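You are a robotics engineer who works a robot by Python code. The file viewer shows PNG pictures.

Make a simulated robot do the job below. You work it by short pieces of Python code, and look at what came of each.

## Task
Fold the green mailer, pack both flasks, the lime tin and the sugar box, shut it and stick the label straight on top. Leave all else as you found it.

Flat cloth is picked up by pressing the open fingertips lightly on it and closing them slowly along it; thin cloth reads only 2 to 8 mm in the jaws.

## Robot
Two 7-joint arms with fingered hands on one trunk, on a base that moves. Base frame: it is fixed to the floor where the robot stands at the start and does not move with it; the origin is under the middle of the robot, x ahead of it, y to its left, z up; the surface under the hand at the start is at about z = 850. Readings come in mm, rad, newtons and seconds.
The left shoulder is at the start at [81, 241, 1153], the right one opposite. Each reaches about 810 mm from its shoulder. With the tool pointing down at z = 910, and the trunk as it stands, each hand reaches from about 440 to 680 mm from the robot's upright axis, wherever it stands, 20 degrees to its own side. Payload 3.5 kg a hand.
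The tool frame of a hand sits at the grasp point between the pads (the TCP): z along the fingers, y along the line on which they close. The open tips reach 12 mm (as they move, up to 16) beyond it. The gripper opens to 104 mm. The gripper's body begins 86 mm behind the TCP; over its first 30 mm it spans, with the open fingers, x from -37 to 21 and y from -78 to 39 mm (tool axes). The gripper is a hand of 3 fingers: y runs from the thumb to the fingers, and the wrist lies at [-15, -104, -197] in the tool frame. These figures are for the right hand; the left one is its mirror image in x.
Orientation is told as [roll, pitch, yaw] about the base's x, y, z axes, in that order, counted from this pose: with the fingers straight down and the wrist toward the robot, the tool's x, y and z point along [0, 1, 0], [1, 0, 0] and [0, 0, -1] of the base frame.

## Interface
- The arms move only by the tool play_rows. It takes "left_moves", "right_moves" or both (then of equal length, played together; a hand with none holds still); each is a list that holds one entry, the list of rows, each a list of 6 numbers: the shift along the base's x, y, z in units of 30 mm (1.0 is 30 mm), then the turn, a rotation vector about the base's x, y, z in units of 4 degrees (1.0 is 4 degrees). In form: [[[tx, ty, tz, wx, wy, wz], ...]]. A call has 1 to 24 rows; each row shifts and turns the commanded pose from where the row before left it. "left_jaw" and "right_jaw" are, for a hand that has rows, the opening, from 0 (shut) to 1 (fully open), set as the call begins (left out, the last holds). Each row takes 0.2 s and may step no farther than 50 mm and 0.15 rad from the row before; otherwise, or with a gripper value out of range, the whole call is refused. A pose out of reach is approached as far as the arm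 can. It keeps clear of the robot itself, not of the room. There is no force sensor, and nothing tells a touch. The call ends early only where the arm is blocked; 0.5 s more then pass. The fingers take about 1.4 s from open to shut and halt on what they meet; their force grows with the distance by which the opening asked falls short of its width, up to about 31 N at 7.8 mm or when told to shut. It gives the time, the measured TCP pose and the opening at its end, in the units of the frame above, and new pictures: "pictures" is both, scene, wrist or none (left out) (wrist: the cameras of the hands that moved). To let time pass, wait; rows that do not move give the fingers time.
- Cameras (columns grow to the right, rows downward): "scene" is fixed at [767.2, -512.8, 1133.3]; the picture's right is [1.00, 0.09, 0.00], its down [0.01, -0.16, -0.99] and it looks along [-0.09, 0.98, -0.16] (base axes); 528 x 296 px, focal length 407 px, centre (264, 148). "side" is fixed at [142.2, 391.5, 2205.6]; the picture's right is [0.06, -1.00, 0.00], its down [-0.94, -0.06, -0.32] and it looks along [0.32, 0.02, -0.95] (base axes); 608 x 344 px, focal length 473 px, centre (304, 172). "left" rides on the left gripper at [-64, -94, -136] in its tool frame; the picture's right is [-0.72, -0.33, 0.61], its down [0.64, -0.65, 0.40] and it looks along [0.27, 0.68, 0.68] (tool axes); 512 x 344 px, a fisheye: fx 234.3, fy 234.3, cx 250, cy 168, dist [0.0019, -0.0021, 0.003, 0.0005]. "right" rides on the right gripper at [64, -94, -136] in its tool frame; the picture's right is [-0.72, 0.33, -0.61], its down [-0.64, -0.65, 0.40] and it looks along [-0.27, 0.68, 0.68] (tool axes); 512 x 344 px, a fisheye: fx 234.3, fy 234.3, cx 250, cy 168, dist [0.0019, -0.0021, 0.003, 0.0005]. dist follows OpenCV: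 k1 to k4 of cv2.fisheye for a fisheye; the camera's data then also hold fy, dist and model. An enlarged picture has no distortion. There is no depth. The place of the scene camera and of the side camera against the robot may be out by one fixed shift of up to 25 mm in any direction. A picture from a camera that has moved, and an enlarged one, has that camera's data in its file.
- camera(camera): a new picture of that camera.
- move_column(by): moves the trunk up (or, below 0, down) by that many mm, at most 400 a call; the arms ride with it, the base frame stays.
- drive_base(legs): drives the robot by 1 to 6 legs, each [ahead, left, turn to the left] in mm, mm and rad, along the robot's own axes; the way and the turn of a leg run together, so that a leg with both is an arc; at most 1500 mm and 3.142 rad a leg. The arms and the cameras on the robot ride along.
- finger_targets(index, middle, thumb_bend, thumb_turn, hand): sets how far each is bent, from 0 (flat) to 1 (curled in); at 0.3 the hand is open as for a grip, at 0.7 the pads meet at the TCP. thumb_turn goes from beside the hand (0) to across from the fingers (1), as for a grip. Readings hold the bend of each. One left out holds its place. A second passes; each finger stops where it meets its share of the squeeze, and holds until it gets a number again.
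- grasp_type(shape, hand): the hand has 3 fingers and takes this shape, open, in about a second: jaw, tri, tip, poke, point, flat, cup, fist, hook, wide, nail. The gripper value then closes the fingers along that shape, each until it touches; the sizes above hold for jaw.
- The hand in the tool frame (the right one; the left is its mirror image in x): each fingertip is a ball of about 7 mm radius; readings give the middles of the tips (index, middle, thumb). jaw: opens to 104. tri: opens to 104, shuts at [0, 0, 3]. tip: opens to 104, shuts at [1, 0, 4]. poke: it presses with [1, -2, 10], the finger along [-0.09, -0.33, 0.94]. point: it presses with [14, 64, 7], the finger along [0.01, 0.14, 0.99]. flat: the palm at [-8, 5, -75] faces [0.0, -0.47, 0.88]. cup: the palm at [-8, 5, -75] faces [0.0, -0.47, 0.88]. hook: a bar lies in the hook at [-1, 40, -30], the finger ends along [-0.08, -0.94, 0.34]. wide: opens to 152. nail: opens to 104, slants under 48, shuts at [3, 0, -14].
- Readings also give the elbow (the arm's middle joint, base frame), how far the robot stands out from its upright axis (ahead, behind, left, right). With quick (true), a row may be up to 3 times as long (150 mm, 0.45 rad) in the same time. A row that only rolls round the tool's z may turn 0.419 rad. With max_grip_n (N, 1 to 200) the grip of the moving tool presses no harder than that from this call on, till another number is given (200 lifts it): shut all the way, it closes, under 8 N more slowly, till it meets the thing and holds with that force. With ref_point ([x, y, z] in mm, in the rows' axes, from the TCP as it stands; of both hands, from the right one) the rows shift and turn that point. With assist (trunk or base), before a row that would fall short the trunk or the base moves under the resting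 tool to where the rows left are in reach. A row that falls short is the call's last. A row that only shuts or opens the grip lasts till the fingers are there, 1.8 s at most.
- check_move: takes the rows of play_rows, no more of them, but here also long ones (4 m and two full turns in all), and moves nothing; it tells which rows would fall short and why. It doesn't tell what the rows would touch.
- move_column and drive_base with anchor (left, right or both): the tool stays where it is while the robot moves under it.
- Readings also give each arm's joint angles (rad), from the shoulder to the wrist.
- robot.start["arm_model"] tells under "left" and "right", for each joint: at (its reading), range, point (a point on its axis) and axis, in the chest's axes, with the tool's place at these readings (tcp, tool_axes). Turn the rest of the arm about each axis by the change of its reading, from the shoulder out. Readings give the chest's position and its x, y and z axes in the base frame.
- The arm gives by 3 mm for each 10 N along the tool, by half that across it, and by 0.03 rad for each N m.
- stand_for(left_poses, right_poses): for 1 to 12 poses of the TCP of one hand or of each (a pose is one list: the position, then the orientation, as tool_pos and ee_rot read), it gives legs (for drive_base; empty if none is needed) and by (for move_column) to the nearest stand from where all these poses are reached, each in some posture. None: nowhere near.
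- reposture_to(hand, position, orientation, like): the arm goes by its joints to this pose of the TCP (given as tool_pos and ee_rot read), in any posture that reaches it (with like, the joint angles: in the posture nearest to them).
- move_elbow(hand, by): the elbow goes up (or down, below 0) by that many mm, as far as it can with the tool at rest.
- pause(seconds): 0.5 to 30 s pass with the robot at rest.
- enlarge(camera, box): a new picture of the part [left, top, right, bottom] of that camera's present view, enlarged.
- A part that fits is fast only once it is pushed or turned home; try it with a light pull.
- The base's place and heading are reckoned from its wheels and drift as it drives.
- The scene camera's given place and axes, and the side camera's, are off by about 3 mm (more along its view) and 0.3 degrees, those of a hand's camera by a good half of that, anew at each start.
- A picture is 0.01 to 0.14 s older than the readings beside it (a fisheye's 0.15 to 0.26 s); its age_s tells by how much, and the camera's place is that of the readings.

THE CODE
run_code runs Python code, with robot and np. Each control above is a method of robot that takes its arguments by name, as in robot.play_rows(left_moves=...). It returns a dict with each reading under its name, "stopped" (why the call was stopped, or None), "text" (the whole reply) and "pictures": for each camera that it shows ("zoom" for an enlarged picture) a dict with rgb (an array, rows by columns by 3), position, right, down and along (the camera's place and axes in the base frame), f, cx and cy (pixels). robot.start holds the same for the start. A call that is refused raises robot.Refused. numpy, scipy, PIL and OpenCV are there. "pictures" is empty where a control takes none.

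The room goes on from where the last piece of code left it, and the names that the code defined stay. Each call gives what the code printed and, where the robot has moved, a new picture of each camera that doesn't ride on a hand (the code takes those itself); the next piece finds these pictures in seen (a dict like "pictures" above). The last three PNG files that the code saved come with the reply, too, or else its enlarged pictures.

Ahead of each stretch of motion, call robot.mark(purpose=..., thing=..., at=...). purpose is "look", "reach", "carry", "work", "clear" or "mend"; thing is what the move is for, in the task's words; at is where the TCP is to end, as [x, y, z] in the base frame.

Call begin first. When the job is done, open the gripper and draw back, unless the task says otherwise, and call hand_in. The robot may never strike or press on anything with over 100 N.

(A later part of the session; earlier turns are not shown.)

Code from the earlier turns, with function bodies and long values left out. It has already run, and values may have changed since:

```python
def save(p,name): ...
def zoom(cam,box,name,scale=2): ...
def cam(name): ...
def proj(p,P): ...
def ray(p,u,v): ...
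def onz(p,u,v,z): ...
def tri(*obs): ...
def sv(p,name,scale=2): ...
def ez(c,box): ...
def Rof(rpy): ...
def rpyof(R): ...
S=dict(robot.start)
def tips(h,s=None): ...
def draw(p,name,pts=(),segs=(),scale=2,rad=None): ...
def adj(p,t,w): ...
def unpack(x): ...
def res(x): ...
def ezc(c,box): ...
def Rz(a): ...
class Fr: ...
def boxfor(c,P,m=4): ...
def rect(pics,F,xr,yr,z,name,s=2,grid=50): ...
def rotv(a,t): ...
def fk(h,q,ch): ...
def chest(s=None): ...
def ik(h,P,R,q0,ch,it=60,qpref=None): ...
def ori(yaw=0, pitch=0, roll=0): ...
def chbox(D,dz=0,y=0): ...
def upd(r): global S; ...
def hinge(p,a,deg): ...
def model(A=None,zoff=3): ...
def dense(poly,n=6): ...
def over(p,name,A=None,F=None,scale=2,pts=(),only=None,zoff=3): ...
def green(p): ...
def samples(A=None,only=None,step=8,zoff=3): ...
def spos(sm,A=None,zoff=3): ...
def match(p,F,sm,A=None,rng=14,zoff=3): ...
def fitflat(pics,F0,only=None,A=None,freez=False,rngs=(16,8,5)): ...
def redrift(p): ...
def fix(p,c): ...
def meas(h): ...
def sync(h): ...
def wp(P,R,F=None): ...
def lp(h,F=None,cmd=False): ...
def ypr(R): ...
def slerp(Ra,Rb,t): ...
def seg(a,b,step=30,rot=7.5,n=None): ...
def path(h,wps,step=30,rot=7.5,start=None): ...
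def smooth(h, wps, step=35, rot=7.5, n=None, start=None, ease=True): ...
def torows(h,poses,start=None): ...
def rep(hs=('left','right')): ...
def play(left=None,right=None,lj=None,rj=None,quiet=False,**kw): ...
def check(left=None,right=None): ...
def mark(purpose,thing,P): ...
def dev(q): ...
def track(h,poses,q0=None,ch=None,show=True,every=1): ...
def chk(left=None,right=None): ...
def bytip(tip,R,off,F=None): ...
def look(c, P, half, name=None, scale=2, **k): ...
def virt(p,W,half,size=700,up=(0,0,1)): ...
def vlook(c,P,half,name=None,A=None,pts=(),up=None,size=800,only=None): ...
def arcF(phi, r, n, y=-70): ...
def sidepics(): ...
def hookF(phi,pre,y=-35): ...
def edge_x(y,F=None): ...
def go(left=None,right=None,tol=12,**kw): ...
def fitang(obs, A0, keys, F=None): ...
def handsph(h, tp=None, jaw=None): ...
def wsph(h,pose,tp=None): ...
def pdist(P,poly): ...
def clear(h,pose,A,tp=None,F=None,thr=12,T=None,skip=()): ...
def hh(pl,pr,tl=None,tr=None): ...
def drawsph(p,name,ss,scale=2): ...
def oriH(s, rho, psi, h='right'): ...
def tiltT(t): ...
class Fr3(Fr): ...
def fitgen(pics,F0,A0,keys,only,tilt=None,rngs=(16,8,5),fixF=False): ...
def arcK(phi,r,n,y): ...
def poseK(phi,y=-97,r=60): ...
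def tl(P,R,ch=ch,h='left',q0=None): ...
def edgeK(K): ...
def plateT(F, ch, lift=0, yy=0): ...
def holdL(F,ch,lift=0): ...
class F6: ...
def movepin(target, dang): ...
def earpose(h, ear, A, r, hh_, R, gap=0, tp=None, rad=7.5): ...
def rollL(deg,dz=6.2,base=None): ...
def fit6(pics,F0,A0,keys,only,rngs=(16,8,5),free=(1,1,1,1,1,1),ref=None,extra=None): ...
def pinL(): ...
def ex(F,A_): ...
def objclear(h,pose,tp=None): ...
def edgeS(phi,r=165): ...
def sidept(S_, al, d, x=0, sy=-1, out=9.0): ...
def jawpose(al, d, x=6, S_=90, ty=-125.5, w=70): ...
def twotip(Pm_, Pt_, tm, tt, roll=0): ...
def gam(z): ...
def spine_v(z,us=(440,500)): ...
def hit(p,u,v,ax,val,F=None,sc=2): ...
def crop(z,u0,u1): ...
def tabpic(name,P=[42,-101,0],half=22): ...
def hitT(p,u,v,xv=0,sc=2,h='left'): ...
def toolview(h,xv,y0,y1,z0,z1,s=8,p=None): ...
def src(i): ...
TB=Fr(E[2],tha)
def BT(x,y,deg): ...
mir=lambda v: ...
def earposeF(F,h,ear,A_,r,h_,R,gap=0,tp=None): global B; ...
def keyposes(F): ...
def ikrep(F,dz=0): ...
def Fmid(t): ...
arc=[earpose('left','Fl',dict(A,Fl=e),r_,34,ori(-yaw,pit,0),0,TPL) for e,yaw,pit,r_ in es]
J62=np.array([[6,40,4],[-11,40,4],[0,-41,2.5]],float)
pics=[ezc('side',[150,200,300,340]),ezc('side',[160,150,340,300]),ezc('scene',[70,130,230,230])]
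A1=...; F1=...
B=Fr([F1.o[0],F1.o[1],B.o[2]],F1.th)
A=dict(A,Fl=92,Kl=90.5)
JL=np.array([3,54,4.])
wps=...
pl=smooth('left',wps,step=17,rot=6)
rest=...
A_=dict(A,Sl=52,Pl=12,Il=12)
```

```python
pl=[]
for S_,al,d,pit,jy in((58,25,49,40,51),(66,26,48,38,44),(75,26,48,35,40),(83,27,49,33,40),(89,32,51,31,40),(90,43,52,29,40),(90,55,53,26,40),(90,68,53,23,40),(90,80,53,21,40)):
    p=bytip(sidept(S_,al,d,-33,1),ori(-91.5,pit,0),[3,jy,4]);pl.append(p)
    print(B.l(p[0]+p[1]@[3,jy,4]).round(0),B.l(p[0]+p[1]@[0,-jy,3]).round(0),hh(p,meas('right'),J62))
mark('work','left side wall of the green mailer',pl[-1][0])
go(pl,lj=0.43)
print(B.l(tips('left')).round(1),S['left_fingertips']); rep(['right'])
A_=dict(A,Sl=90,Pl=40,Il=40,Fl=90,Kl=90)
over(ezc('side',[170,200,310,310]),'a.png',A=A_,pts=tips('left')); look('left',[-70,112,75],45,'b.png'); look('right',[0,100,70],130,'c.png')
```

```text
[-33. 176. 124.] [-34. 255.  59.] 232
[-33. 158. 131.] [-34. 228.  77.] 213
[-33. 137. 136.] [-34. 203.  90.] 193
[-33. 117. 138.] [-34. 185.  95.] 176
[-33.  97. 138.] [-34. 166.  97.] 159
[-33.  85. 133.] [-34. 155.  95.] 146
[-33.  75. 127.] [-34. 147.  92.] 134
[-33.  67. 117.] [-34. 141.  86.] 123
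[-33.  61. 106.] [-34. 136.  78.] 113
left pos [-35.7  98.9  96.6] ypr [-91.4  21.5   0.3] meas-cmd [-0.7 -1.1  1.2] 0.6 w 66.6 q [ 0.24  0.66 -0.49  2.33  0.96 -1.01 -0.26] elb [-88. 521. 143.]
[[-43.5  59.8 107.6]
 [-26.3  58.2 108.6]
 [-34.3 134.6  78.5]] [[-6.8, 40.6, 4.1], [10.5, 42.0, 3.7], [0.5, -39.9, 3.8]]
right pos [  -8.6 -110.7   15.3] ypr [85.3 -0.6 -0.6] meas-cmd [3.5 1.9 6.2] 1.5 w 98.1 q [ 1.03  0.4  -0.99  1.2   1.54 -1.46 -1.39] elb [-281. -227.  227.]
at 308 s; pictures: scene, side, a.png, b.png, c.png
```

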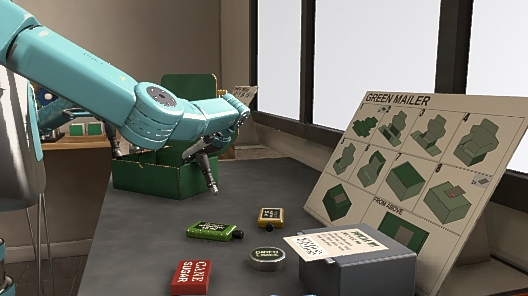

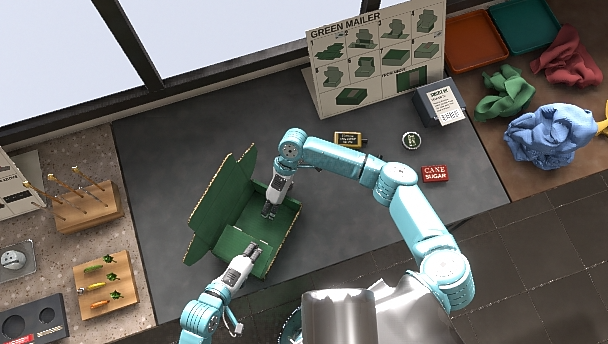

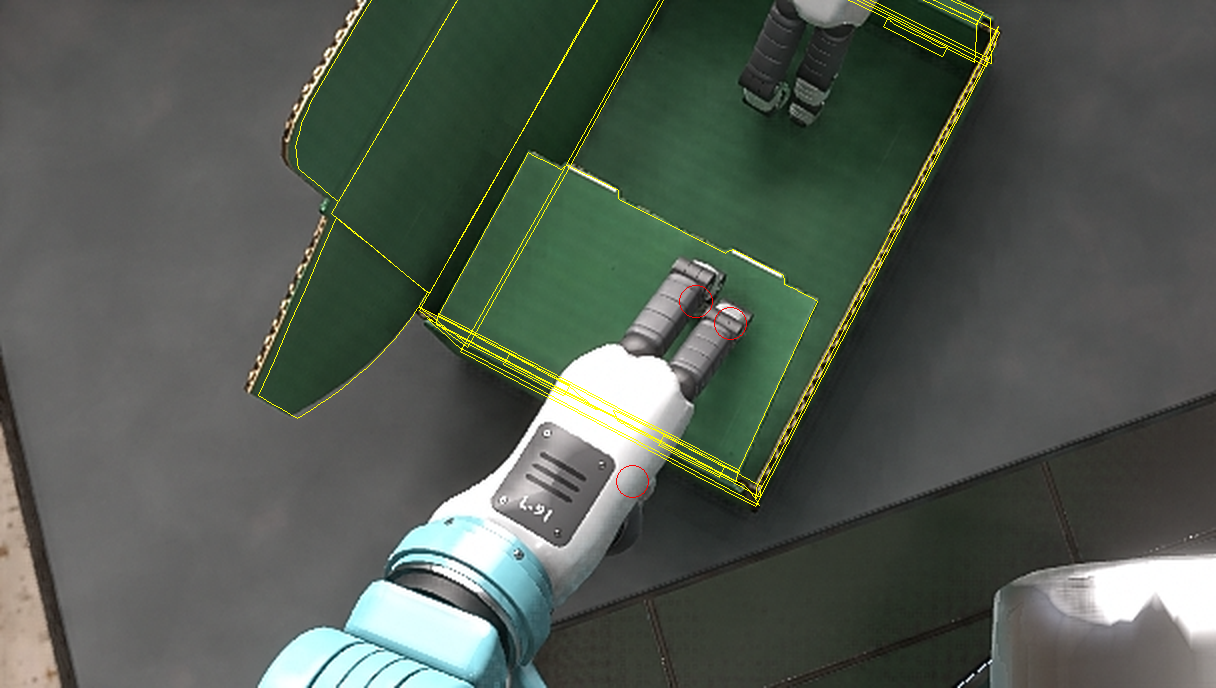

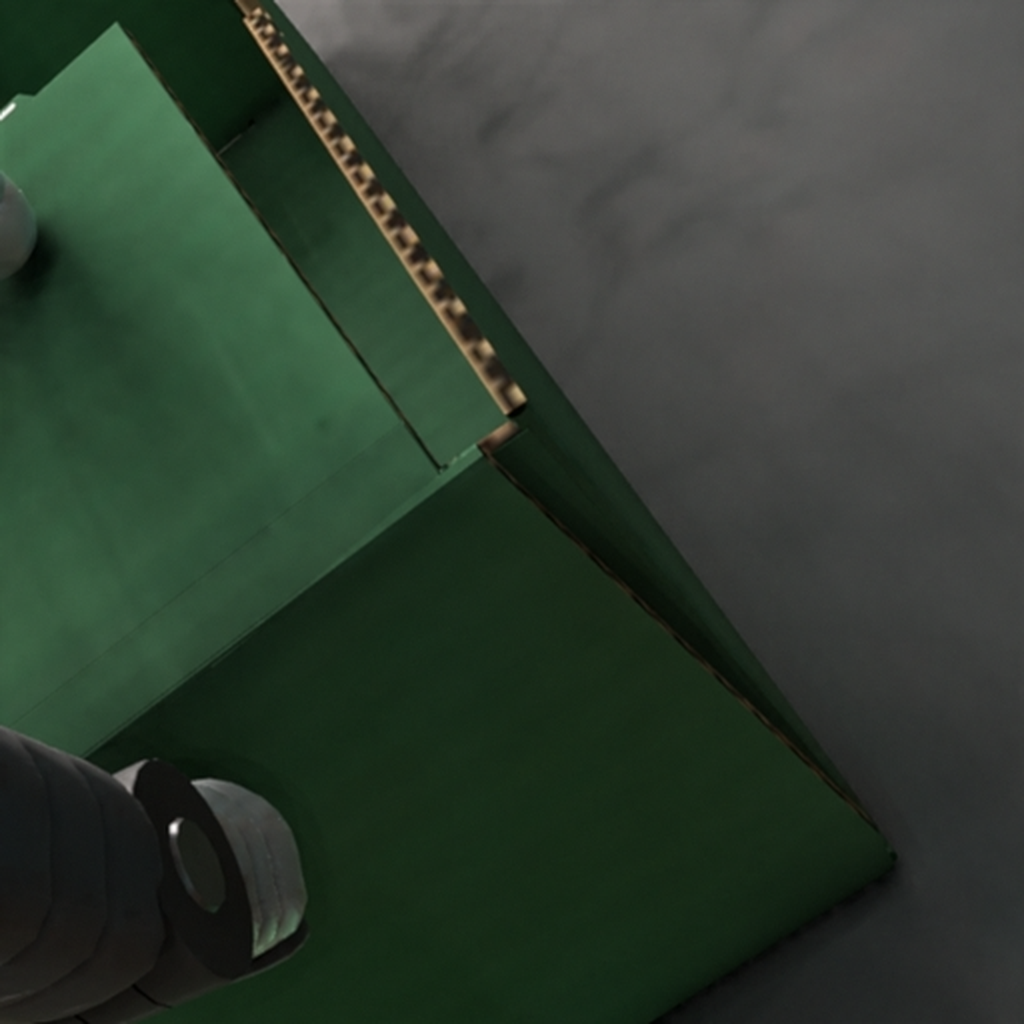

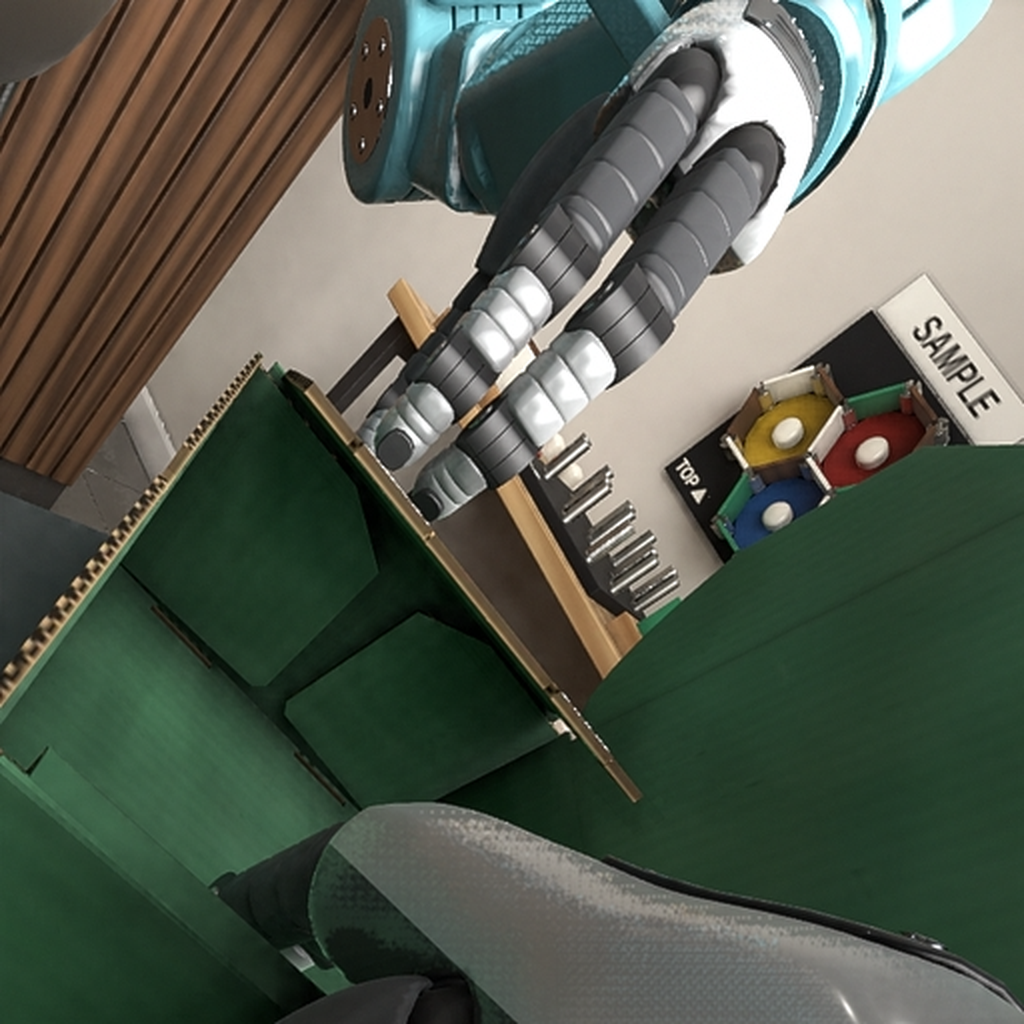

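```python
pl=[]
for al,d,pit,jy in((88,53,19,38),(98,53,17,35),(109,54,17,35),(119,55,19,35)):
    p=bytip(sidept(90,al,d,-33,1),ori(-90.5,pit,0),[3,jy,4]);pl.append(p)
    print(B.l(p[0]+p[1]@[3,jy,4]).round(0),B.l(p[0]+p[1]@[0,-jy,3]).round(0),B.l(p[0]).round(0))
mark('work','left inner wall of the green mailer',pl[-1][0])
go(pl,lj=0.35)
print(B.l(tips('left')).round(1),S['left_fingertips'])
A_=dict(A,Sl=90,Pl=60,Il=59,Fl=90,Kl=90)
over(ezc('side',[170,200,310,310]),'a.png',A=A_,pts=tips('left')); sv(gam(look('left',[-73,112,80],22)),'b.png'); sv(gam(look('right',[0,100,70],110)),'c.png')
```

```text
[-33.  59.  99.] [-35. 131.  75.] [-36.  96.  90.]
[-33.  57.  89.] [-35. 125.  69.] [-36.  92.  82.]
[-33.  57.  78.] [-35. 124.  58.] [-36.  91.  71.]
[-33.  58.  68.] [-35. 124.  46.] [-36.  92.  60.]
left pos [-36.6  94.3  62.9] ypr [-90.3  18.9   0.4] meas-cmd [-0.9  1.9  3. ] 0.5 w 42.5 q [ 0.22  0.63 -0.55  2.27  0.87 -0.99 -0.27] elb [-95. 514. 135.]
[[-43.2  68.6  68.6]
 [-25.2  68.   68.4]
 [-37.8 117.5  52.9]] [[-6.4, 26.2, 2.9], [11.6, 26.5, 3.4], [-1.4, -25.2, 1.9]]
at 312 s; pictures: scene, side, a.png, b.png, c.png
```

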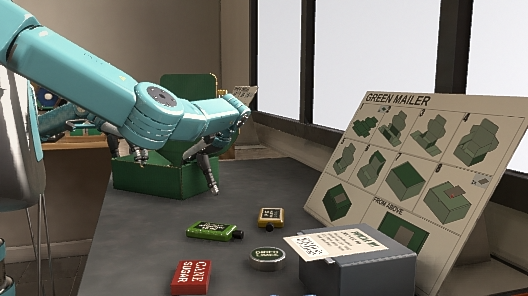

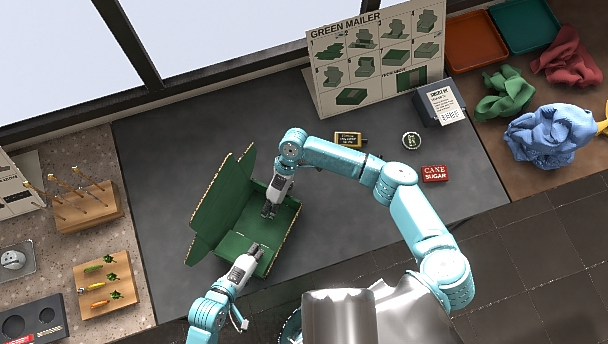

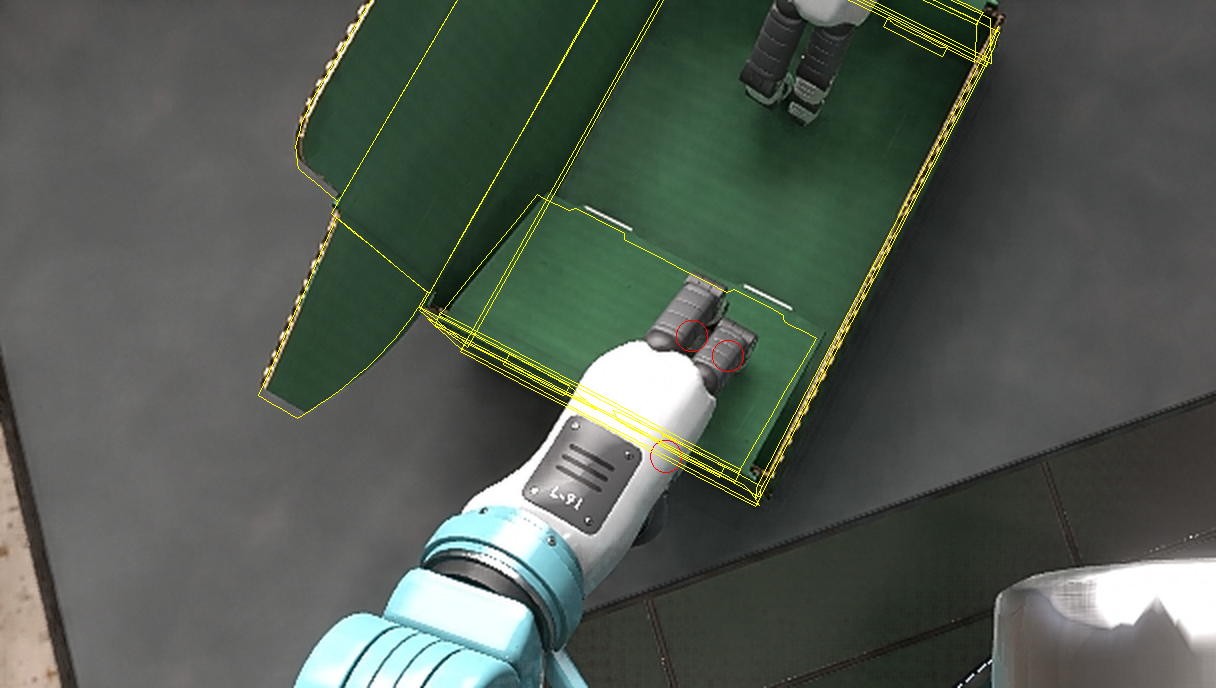

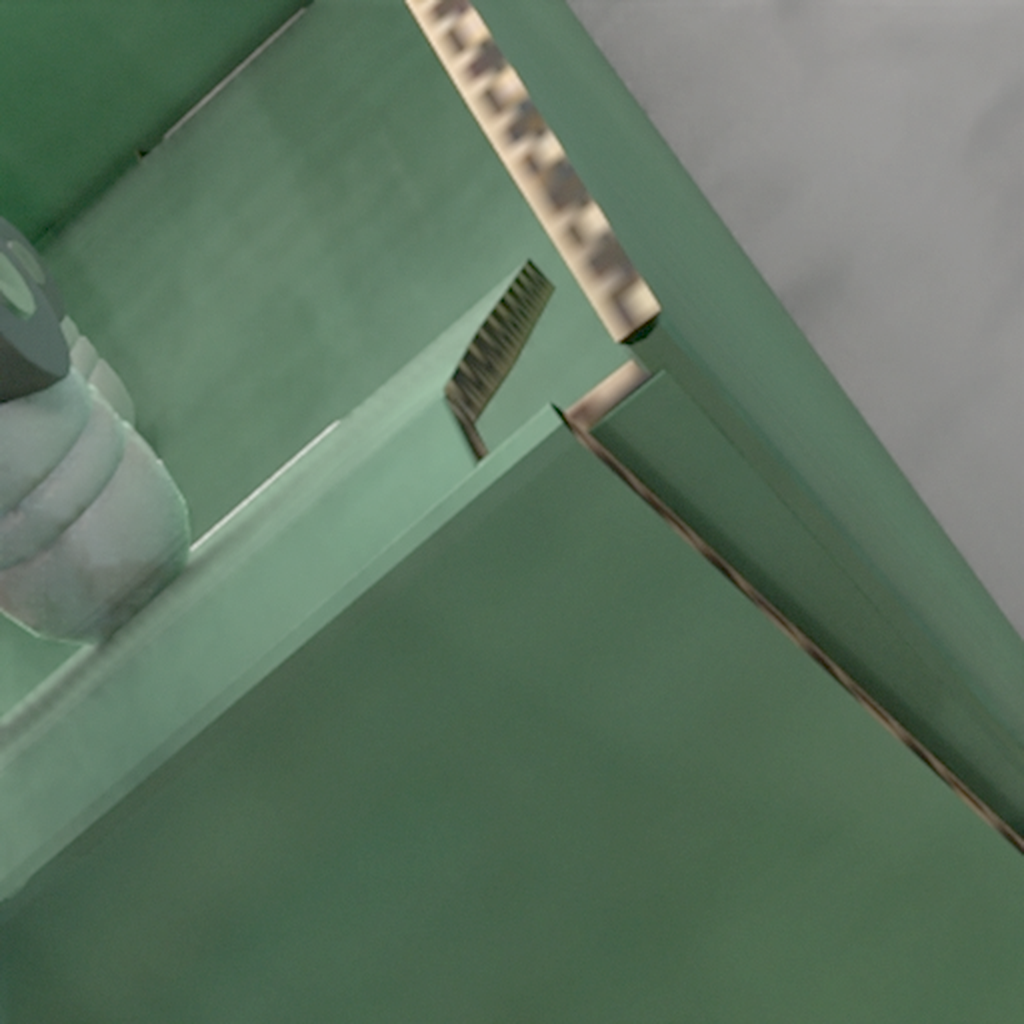

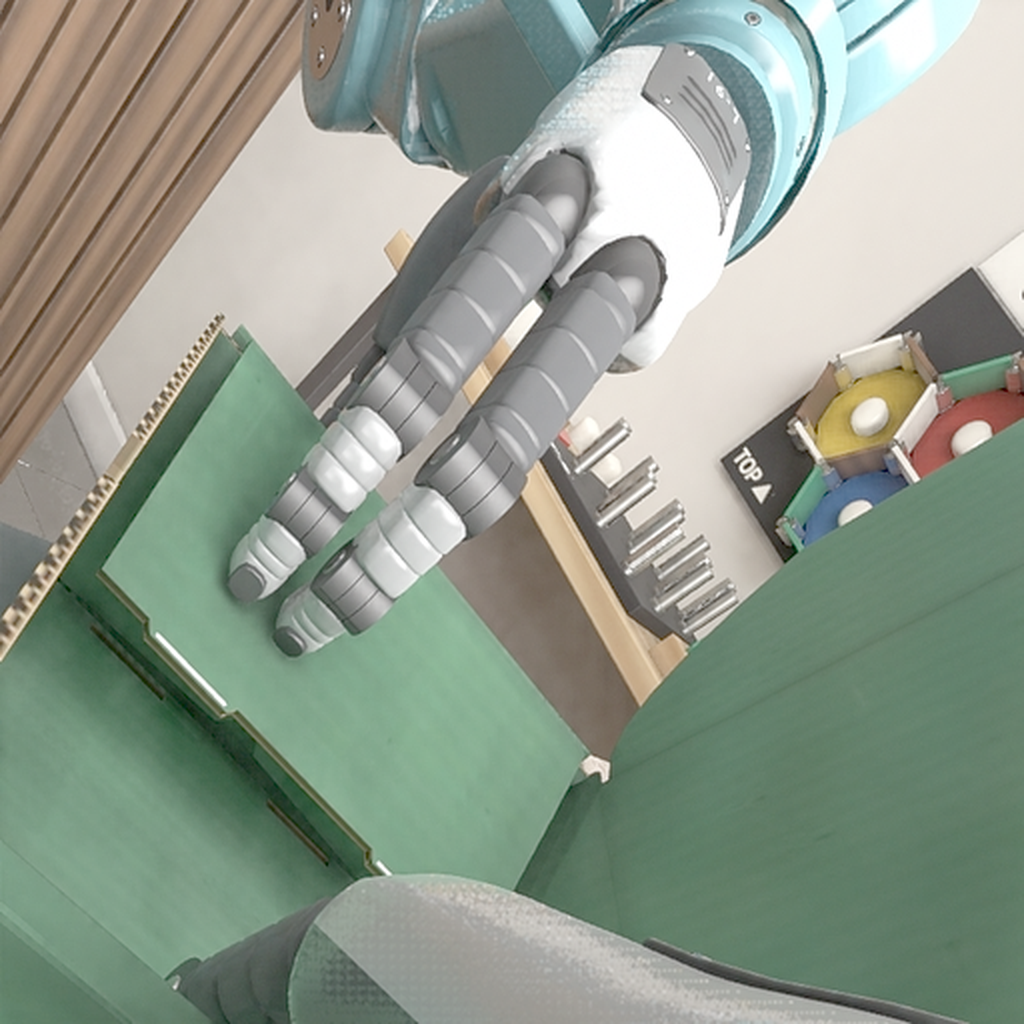

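```python
B=Fr(B.w([0,-5.5,0]),B.th)
Pc,Rc=lp('left',cmd=True); print(Pc)
pl=[wp([-36,y,z_],ori(-90,pit,0)) for y,z_,pit in((98.5,54,17),(100,47,14),(102,40,11),(104.5,33,8),(107,28,5),(109.5,24,2.5),(111,21.5,1),(112,20,0),(112,20,0))]
mark('work','left inner wall of the green mailer',pl[-1][0])
go(pl,lj=0.0,max_grip_n=9)
print(B.l(tips('left')).round(1),S['left_fingertips'],S['left_bend'])
A_=dict(A,Sl=90,Pl=90,Il=90,Fl=90,Kl=90)
over(ezc('side',[170,200,310,310]),'a.png',A=A_,pts=tips('left')); sv(gam(look('left',[-73,112,80],22)),'b.png'); sv(gam(look('right',[0,105,40],90)),'c.png')
```

```text
[-35.7    97.852  59.893]
left pos [-34.9 110.   21.5] ypr [-90.    0.5   0.2] meas-cmd [ 1.1 -2.   1.5] 0.5 w 29.5 q [ 0.38  0.54 -0.69  2.17  0.73 -1.31 -0.15] elb [-77. 480. 135.]
[[-40.4  88.7  19. ]
 [-23.7  89.4  19.4]
 [-36.3 127.4  20.1]] [[-5.5, 21.3, 2.6], [11.2, 20.6, 2.3], [-1.4, -17.4, 1.3]] [0.6, 0.6, 0.6, 1.0]
at 316 s; pictures: scene, side, a.png, b.png, c.png
```

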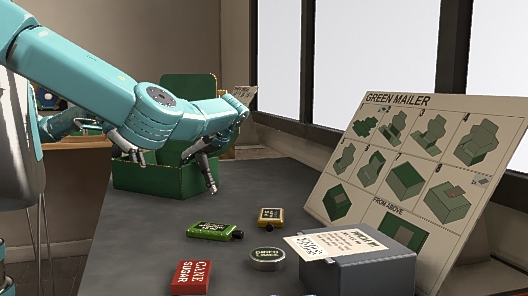

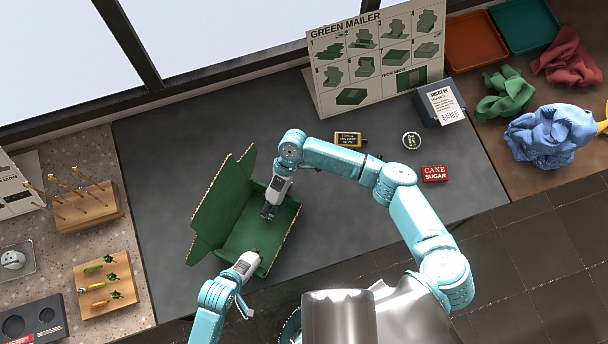

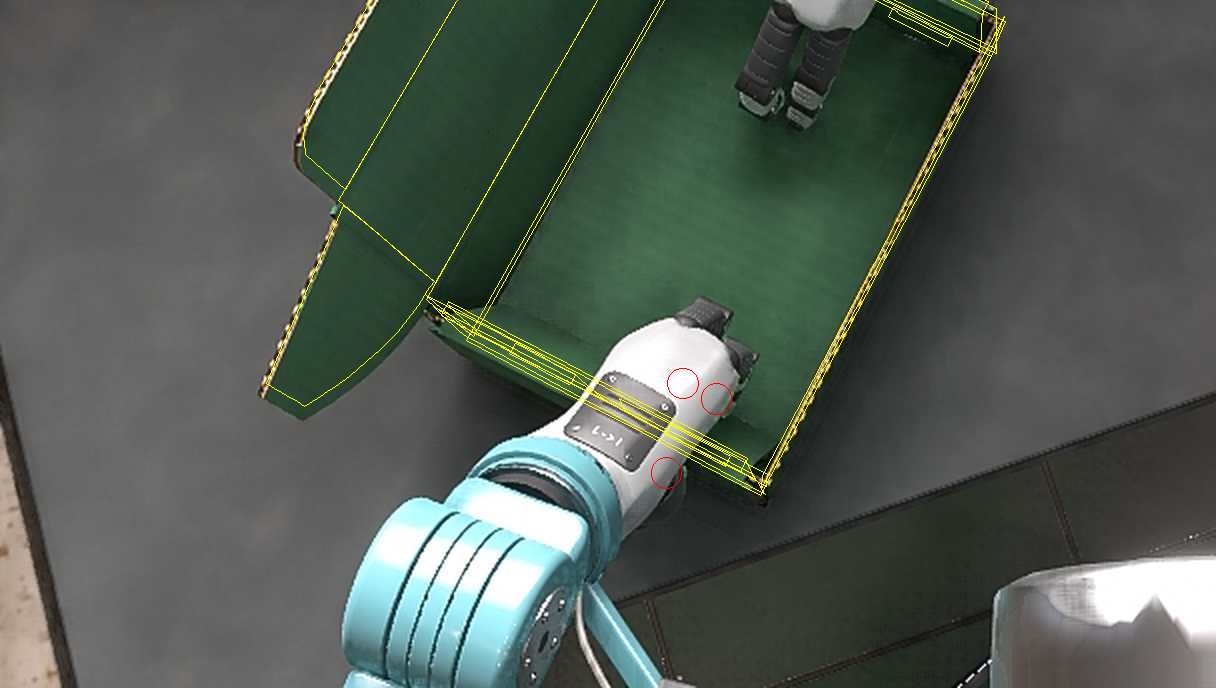

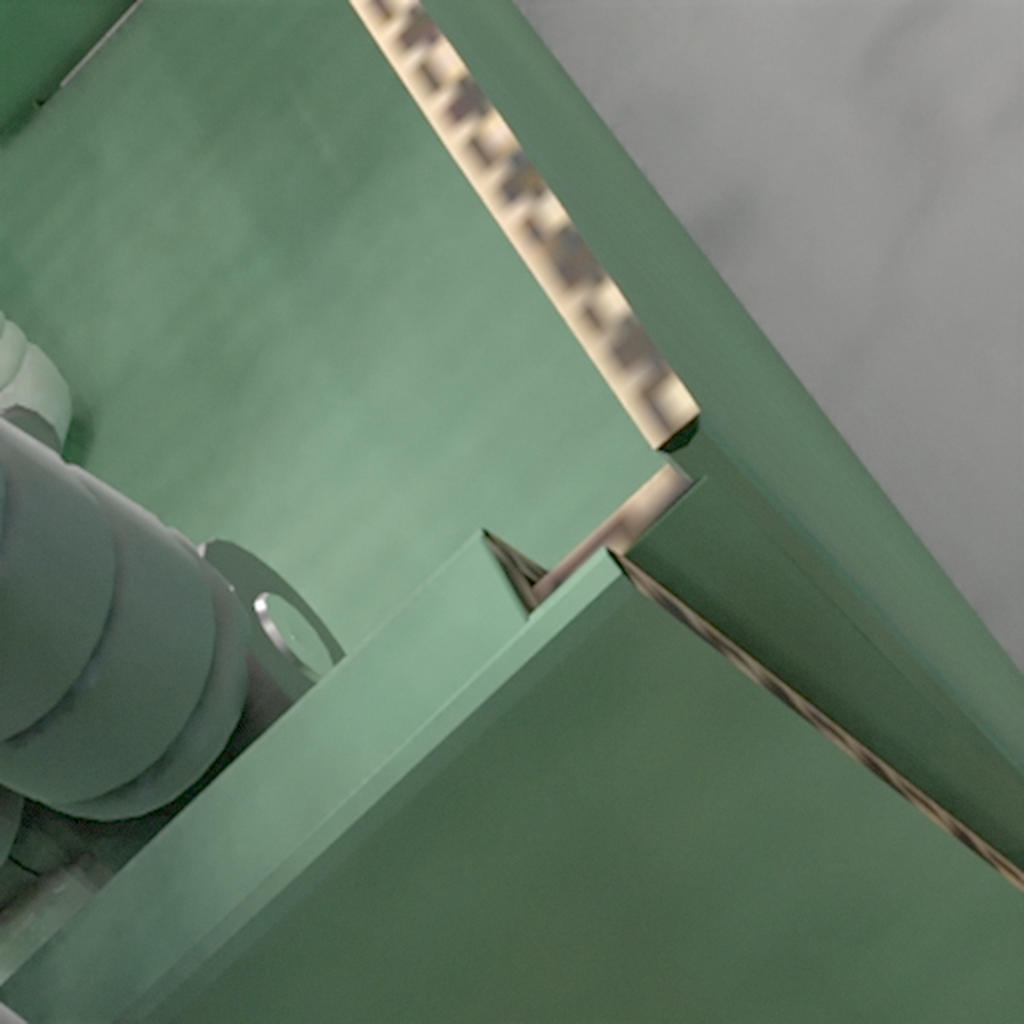

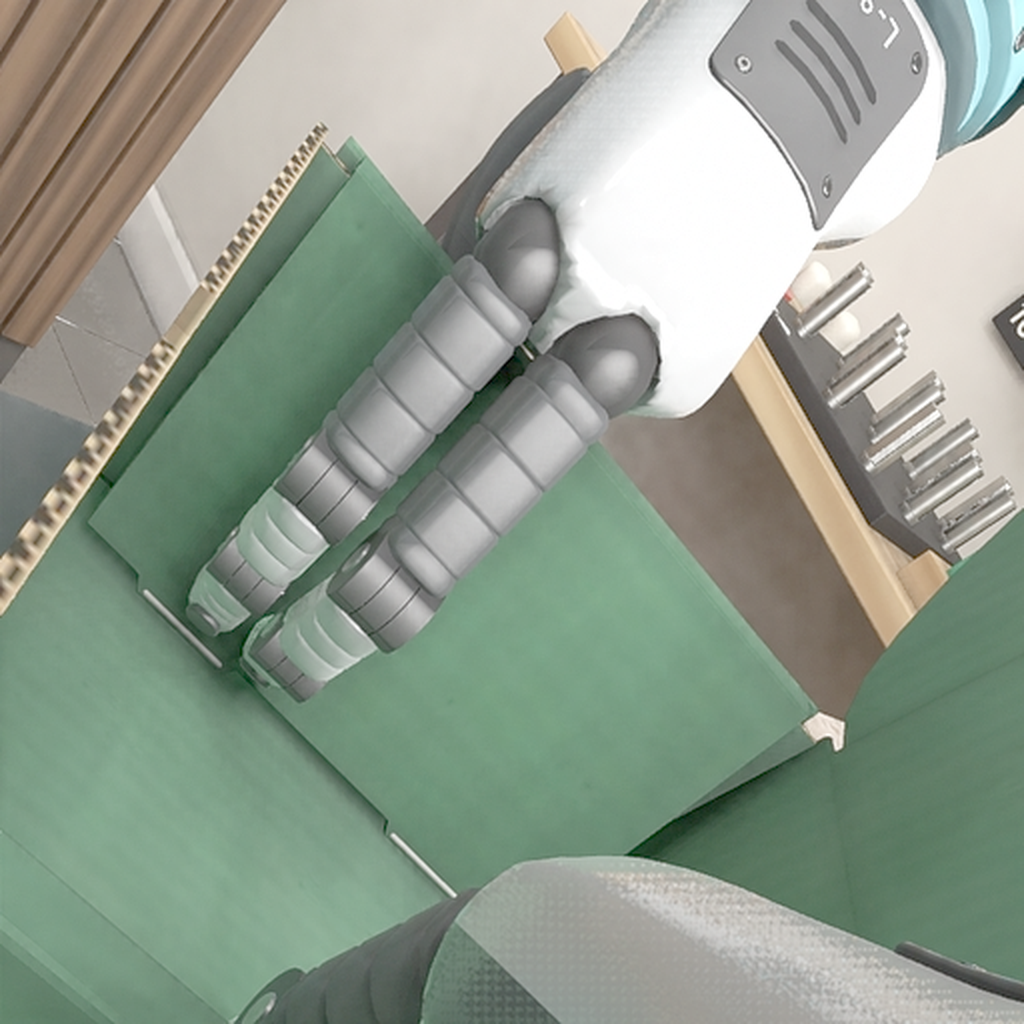

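```python
B=Fr(B.w([0,5.5,0]),B.th)
pl=[wp([-36,y,z_],ori(-90,0,0)) for y,z_ in((109,19.5),(111.5,19),(113,18.5),(113,18.5))]
mark('work','left inner wall of the green mailer',pl[-1][0])
r=go(pl,lj=0.0,max_grip_n=200)
print(r['text'][-260:])
print(B.l(tips('left')).round(1),S['left_fingertips'],S['left_bend'])
over(ezc('side',[170,200,310,310]),'a.png',A=A_,pts=tips('left')); sv(gam(look('left',[-73,112,80],22)),'b.png'); sv(gam(look('right',[0,105,20],70)),'c.png')
```

```text
left pos [-33.1 109.1  20.4] ypr [-89.5   0.8   0.5] meas-cmd [ 2.9 -3.9  1.9] 1.1 w 13.0 q [ 0.36  0.56 -0.68  2.18  0.73 -1.3  -0.15] elb [-75. 477. 137.]
]
trunk travel left (down, up): [-331.0, 423.0]
robot x, y, heading: [83.7, 258.2, 0.673]
stands out: [591.0, 240.0, 457.0, 413.0]
chest position: [111.6, 281.7, 1237.0]
chest axes: [[0.778, 0.6197, -0.1036], [-0.623, 0.7822, 0.0003], [0.0812, 0.0643, 0.9946]]
[[-47.8  97.9  19. ]
 [-22.6  96.8  19. ]
 [-35.  116.   19.9]] [[-14.8, 11.1, 1.4], [10.4, 12.4, 1.7], [-1.9, -6.9, 0.4]] [0.67, 0.68, 0.66, 1.0]
at 318 s; pictures: scene, side, a.png, b.png, c.png
```

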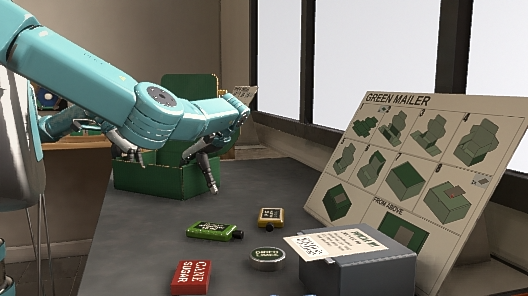

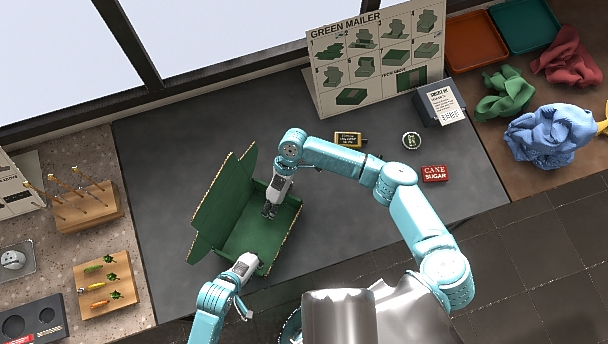

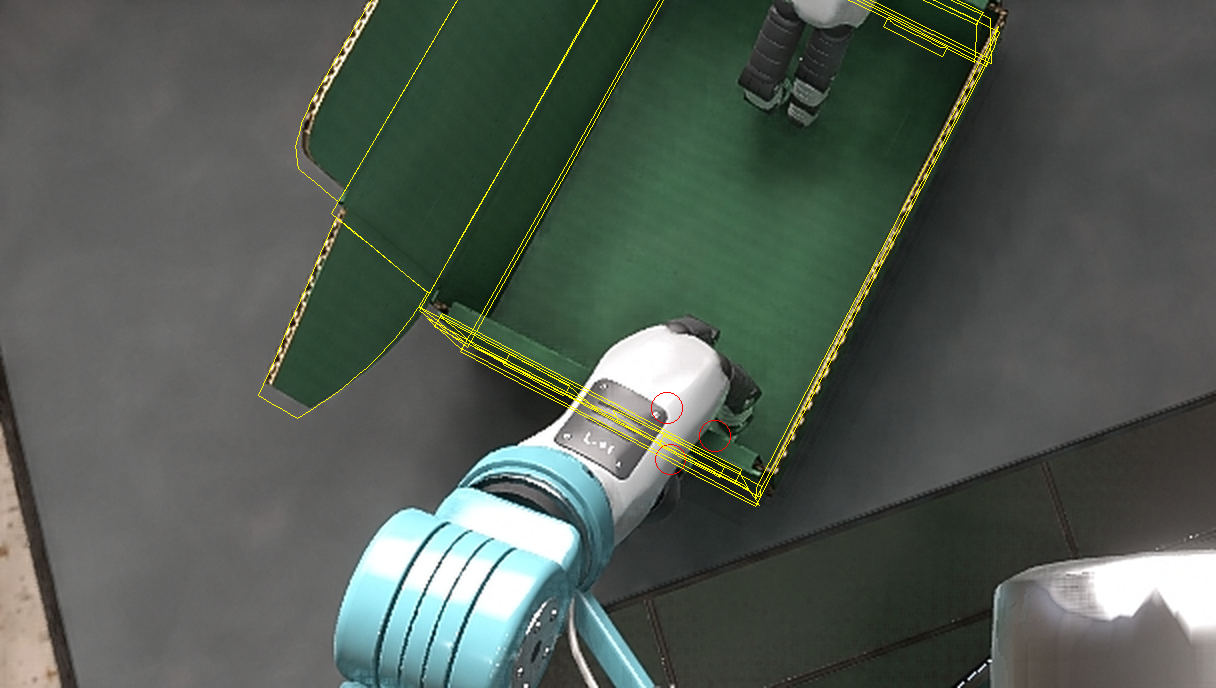

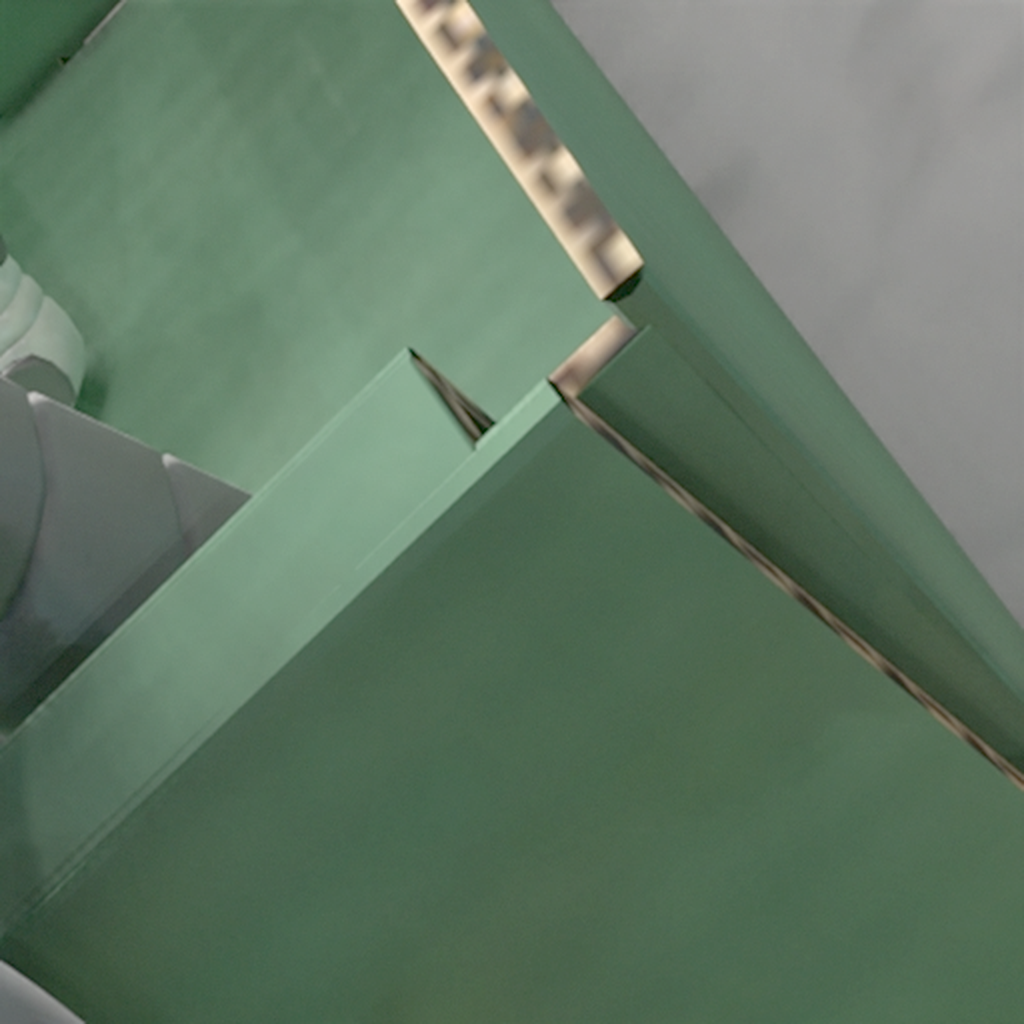

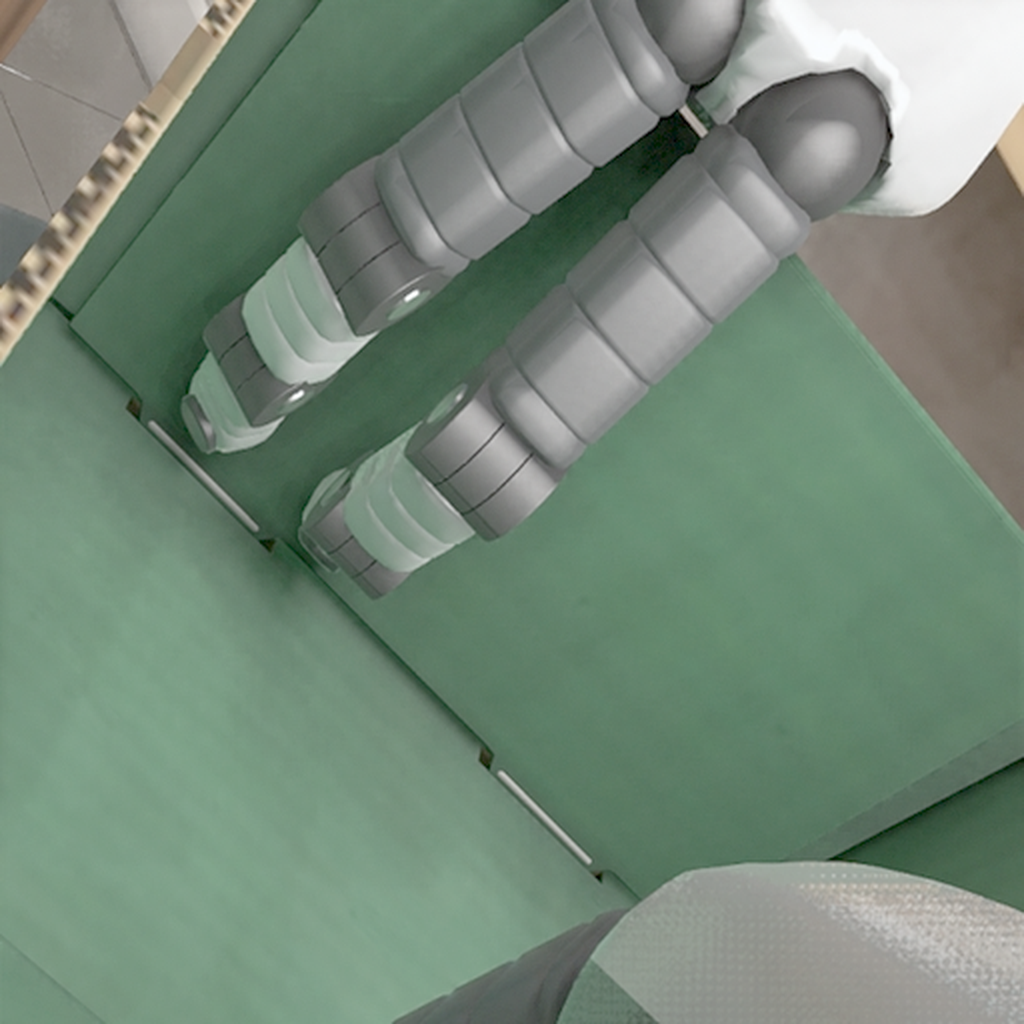

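```python
B=Fr(B.w([-1,-3,0]),B.th); A=dict(A,Sl=90,Pl=80,Il=100,Fl=90,Kl=90)
THR=np.array([0.2,-28.6,3]); J40=np.array([[6,28.5,4],[-11,28.5,4],[0,-28.6,3]],float)
Pc,Rc=lp('right',cmd=True); print(Pc,ypr(Rc))
for x,yaw,rol in((42,78,-6),(46,78,-8),(42,74,-6),(42,82,-8)):
    p=bytip([x,109.5,96],ori(yaw,-10,rol),THR); print(x,yaw,rol,hh(meas('left'),p,None,J40),clear('right',p,A,tp=J40,thr=14,skip=('Kl','Fl')))
Rt=ori(78,-10,-7)
wps=[wp(Pc+[0,0,22],Rc),wp([-6,-106,85],ori(87,-2,0)),wp([2,-75,118],ori(84,-3,-1)),wp([22,20,124],ori(80,-5,-4)),wp([38,105,116],ori(78,-8,-6)),bytip([43,109,103],Rt,THR),bytip([43,109.5,99],Rt,THR)]
pr=smooth('right',wps,step=36)
for p in pr: print(B.l(p[0]).round(0),hh(meas('left'),p,None,J40),clear('right',p,A,tp=J40,thr=10,skip=('Kl','Fl','Kr','Fr')))
print(chk(None,pr))
```

```text
[ -11.086 -109.653    9.057] [85.383 -2.    -0.   ]
42 78 -6 0 {'Dl': (14, (-11, 39, -53)), 'Sl': (4, (0, -28, 3)), 'Pl': (1, (0, -28, 3)), 'Il': (1, (0, -28, 3))}
46 78 -8 1 {'Dl': (12, (-11, 39, -53)), 'Sl': (4, (0, -28, 3)), 'Pl': (1, (0, -28, 3)), 'Il': (1, (0, -28, 3))}
42 74 -6 4 {'Dl': (8, (-11, 39, -53)), 'Sl': (4, (0, -28, 3)), 'Pl': (1, (0, -28, 3)), 'Il': (1, (0, -28, 3))}
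42 82 -8 -7 {'Sl': (4, (0, -28, 3)), 'Pl': (1, (0, -28, 3)), 'Il': (1, (0, -28, 3))}
[ -11. -110.   31.] 122 {}
[  -9. -108.   63.] 124 {'Sr': (10, (0, -28, 3))}
[  -5. -104.   92.] 124 {'Sr': (7, (0, -28, 3)), 'Pr': (7, (0, -28, 3))}
[  1. -81. 116.] 109 {}
[  7. -54. 121.] 87 {}
[ 13. -23. 123.] 62 {}
[ 20.   9. 124.] 40 {}
[ 26.  40. 123.] 27 {}
[ 31.  71. 121.] 19 {}
[ 37. 101. 117.] 6 {}
[ 48. 132. 107.] -1 {}
[ 49. 137.  97.] 0 {'Sl': (6, (0, -28, 3)), 'Pl': (4, (0, -28, 3)), 'Il': (4, (0, -28, 3))}
every row is in reach
at 318 s; pictures: scene, side
```

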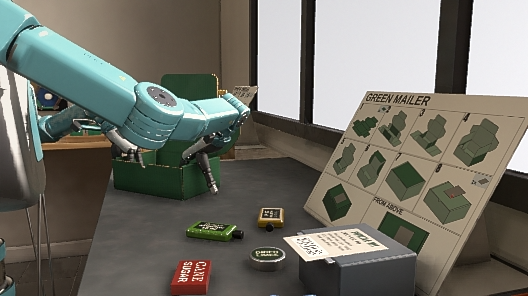

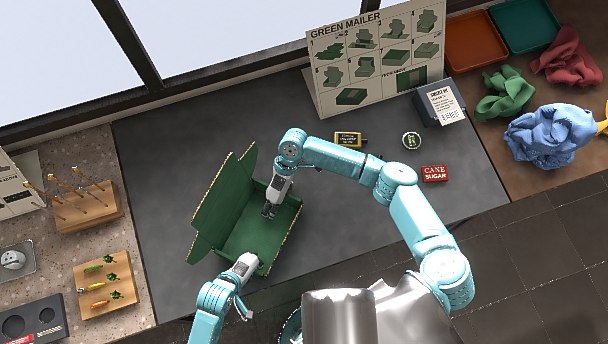

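```python
best=[];ml=meas('left');mm=model(A,1.5);aL=wsph('left',ml)
for w_ in(20,28.5):
  tp_=np.array([[6,w_,4],[-11,w_,4],[0,-w_,3]],float)
  for x in(46,52,58):
    for yaw in(72,78,84):
      for pit in(-10,-3):
        for rol in(-6,0,4):
            p=bytip([x,109.5,96],ori(yaw,pit,rol),[0,-w_,3]);b=wsph('right',p,tp_);P=B.l(b[:,:3])
            c1=(np.linalg.norm(aL[:,None,:3]-b[None,:,:3],axis=2)-aL[:,None,3]-b[None,:,3]).min()
            c2=min((pdist(P,mm[n])-b[:,3]-1.5).min() for n in('Dl','L','T'))
            best.append((round(min(c1,c2)),round(c1),round(c2),w_,x,yaw,pit,rol))
for b in sorted(best,reverse=True)[:14]: print(b)
```

```text
(5, 10, 5, 28.5, 52, 78, -10, -6)
(5, 9, 5, 28.5, 52, 78, -3, -6)
(5, 5, 7, 20, 52, 84, -3, -6)
(4, 10, 4, 20, 52, 78, -10, -6)
(4, 9, 4, 20, 52, 78, -3, -6)
(4, 9, 4, 20, 46, 72, -3, -6)
(4, 4, 10, 28.5, 46, 78, -10, -6)
(4, 4, 10, 20, 46, 78, -3, -6)
(4, 4, 10, 20, 46, 78, -10, -6)
(3, 10, 3, 20, 46, 72, -10, -6)
(3, 9, 3, 28.5, 46, 72, -3, -6)
(3, 3, 10, 28.5, 46, 78, -3, -6)
(3, 3, 6, 28.5, 52, 84, -3, -6)
(3, 3, 6, 20, 52, 84, -10, -6)
at 318 s; pictures: none, as the robot has not moved
```

```python
Rt=ori(78,-9,-6)
wps=[wp(Pc+[0,0,22],Rc),wp([-6,-106,85],ori(87,-2,0)),wp([3,-75,118],ori(84,-3,-1)),wp([27,20,124],ori(80,-5,-4)),wp([48,105,116],ori(78,-8,-6)),bytip([49,110,104],Rt,THR),bytip([49,111,100],Rt,THR)]
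pr=smooth('right',wps,step=36)
print([hh(meas('left'),p,None,J40) for p in pr])
mark('reach','top of the left inner wall of the mailer',pr[-1][0])
go(None,pr,rj=0.4,max_grip_n=200)
rep(['left']);print(B.l(tips('right')).round(1),S['right_fingertips'],B.l(tips('left')).round(1))
sv(gam(look('right',[48,111,88],28)),'a.png'); sv(gam(look('side',[45,111,88],60)),'b.png'); sv(gam(look('left',[-73,112,80],22)),'c.png')
```

```text
[122, 124, 124, 109, 87, 63, 43, 33, 27, 15, 6, 6]
right pos [ 55.6 138.2  97. ] ypr [78.  -9.3 -5.9] meas-cmd [ 0.3 -0.8 -1.5] 0.3 w 41.8 q [ 1.26 -0.09 -1.28  1.29  1.26 -1.28 -0.61] elb [-179. -108.  276.]
left pos [-32.1 114.7  21.7] ypr [-90.1   0.3   0.3] meas-cmd [ 2.9 -1.3  3.2] 0.5 w 12.9 q [ 0.36  0.56 -0.68  2.18  0.74 -1.31 -0.15] elb [-78. 483. 136.]
[[ 55.8 166.   87.7]
 [ 73.2 162.2  90.1]
 [ 49.7 109.9  99.2]] [[6.5, 28.3, 4.1], [-11.5, 28.1, 3.6], [-0.4, -28.9, 2.5]] [[-35.1 104.4  19.4]
 [-22.3 104.1  20.7]
 [-29.9 123.   20.4]]
at 321 s; pictures: scene, side, a.png, b.png, c.png
```

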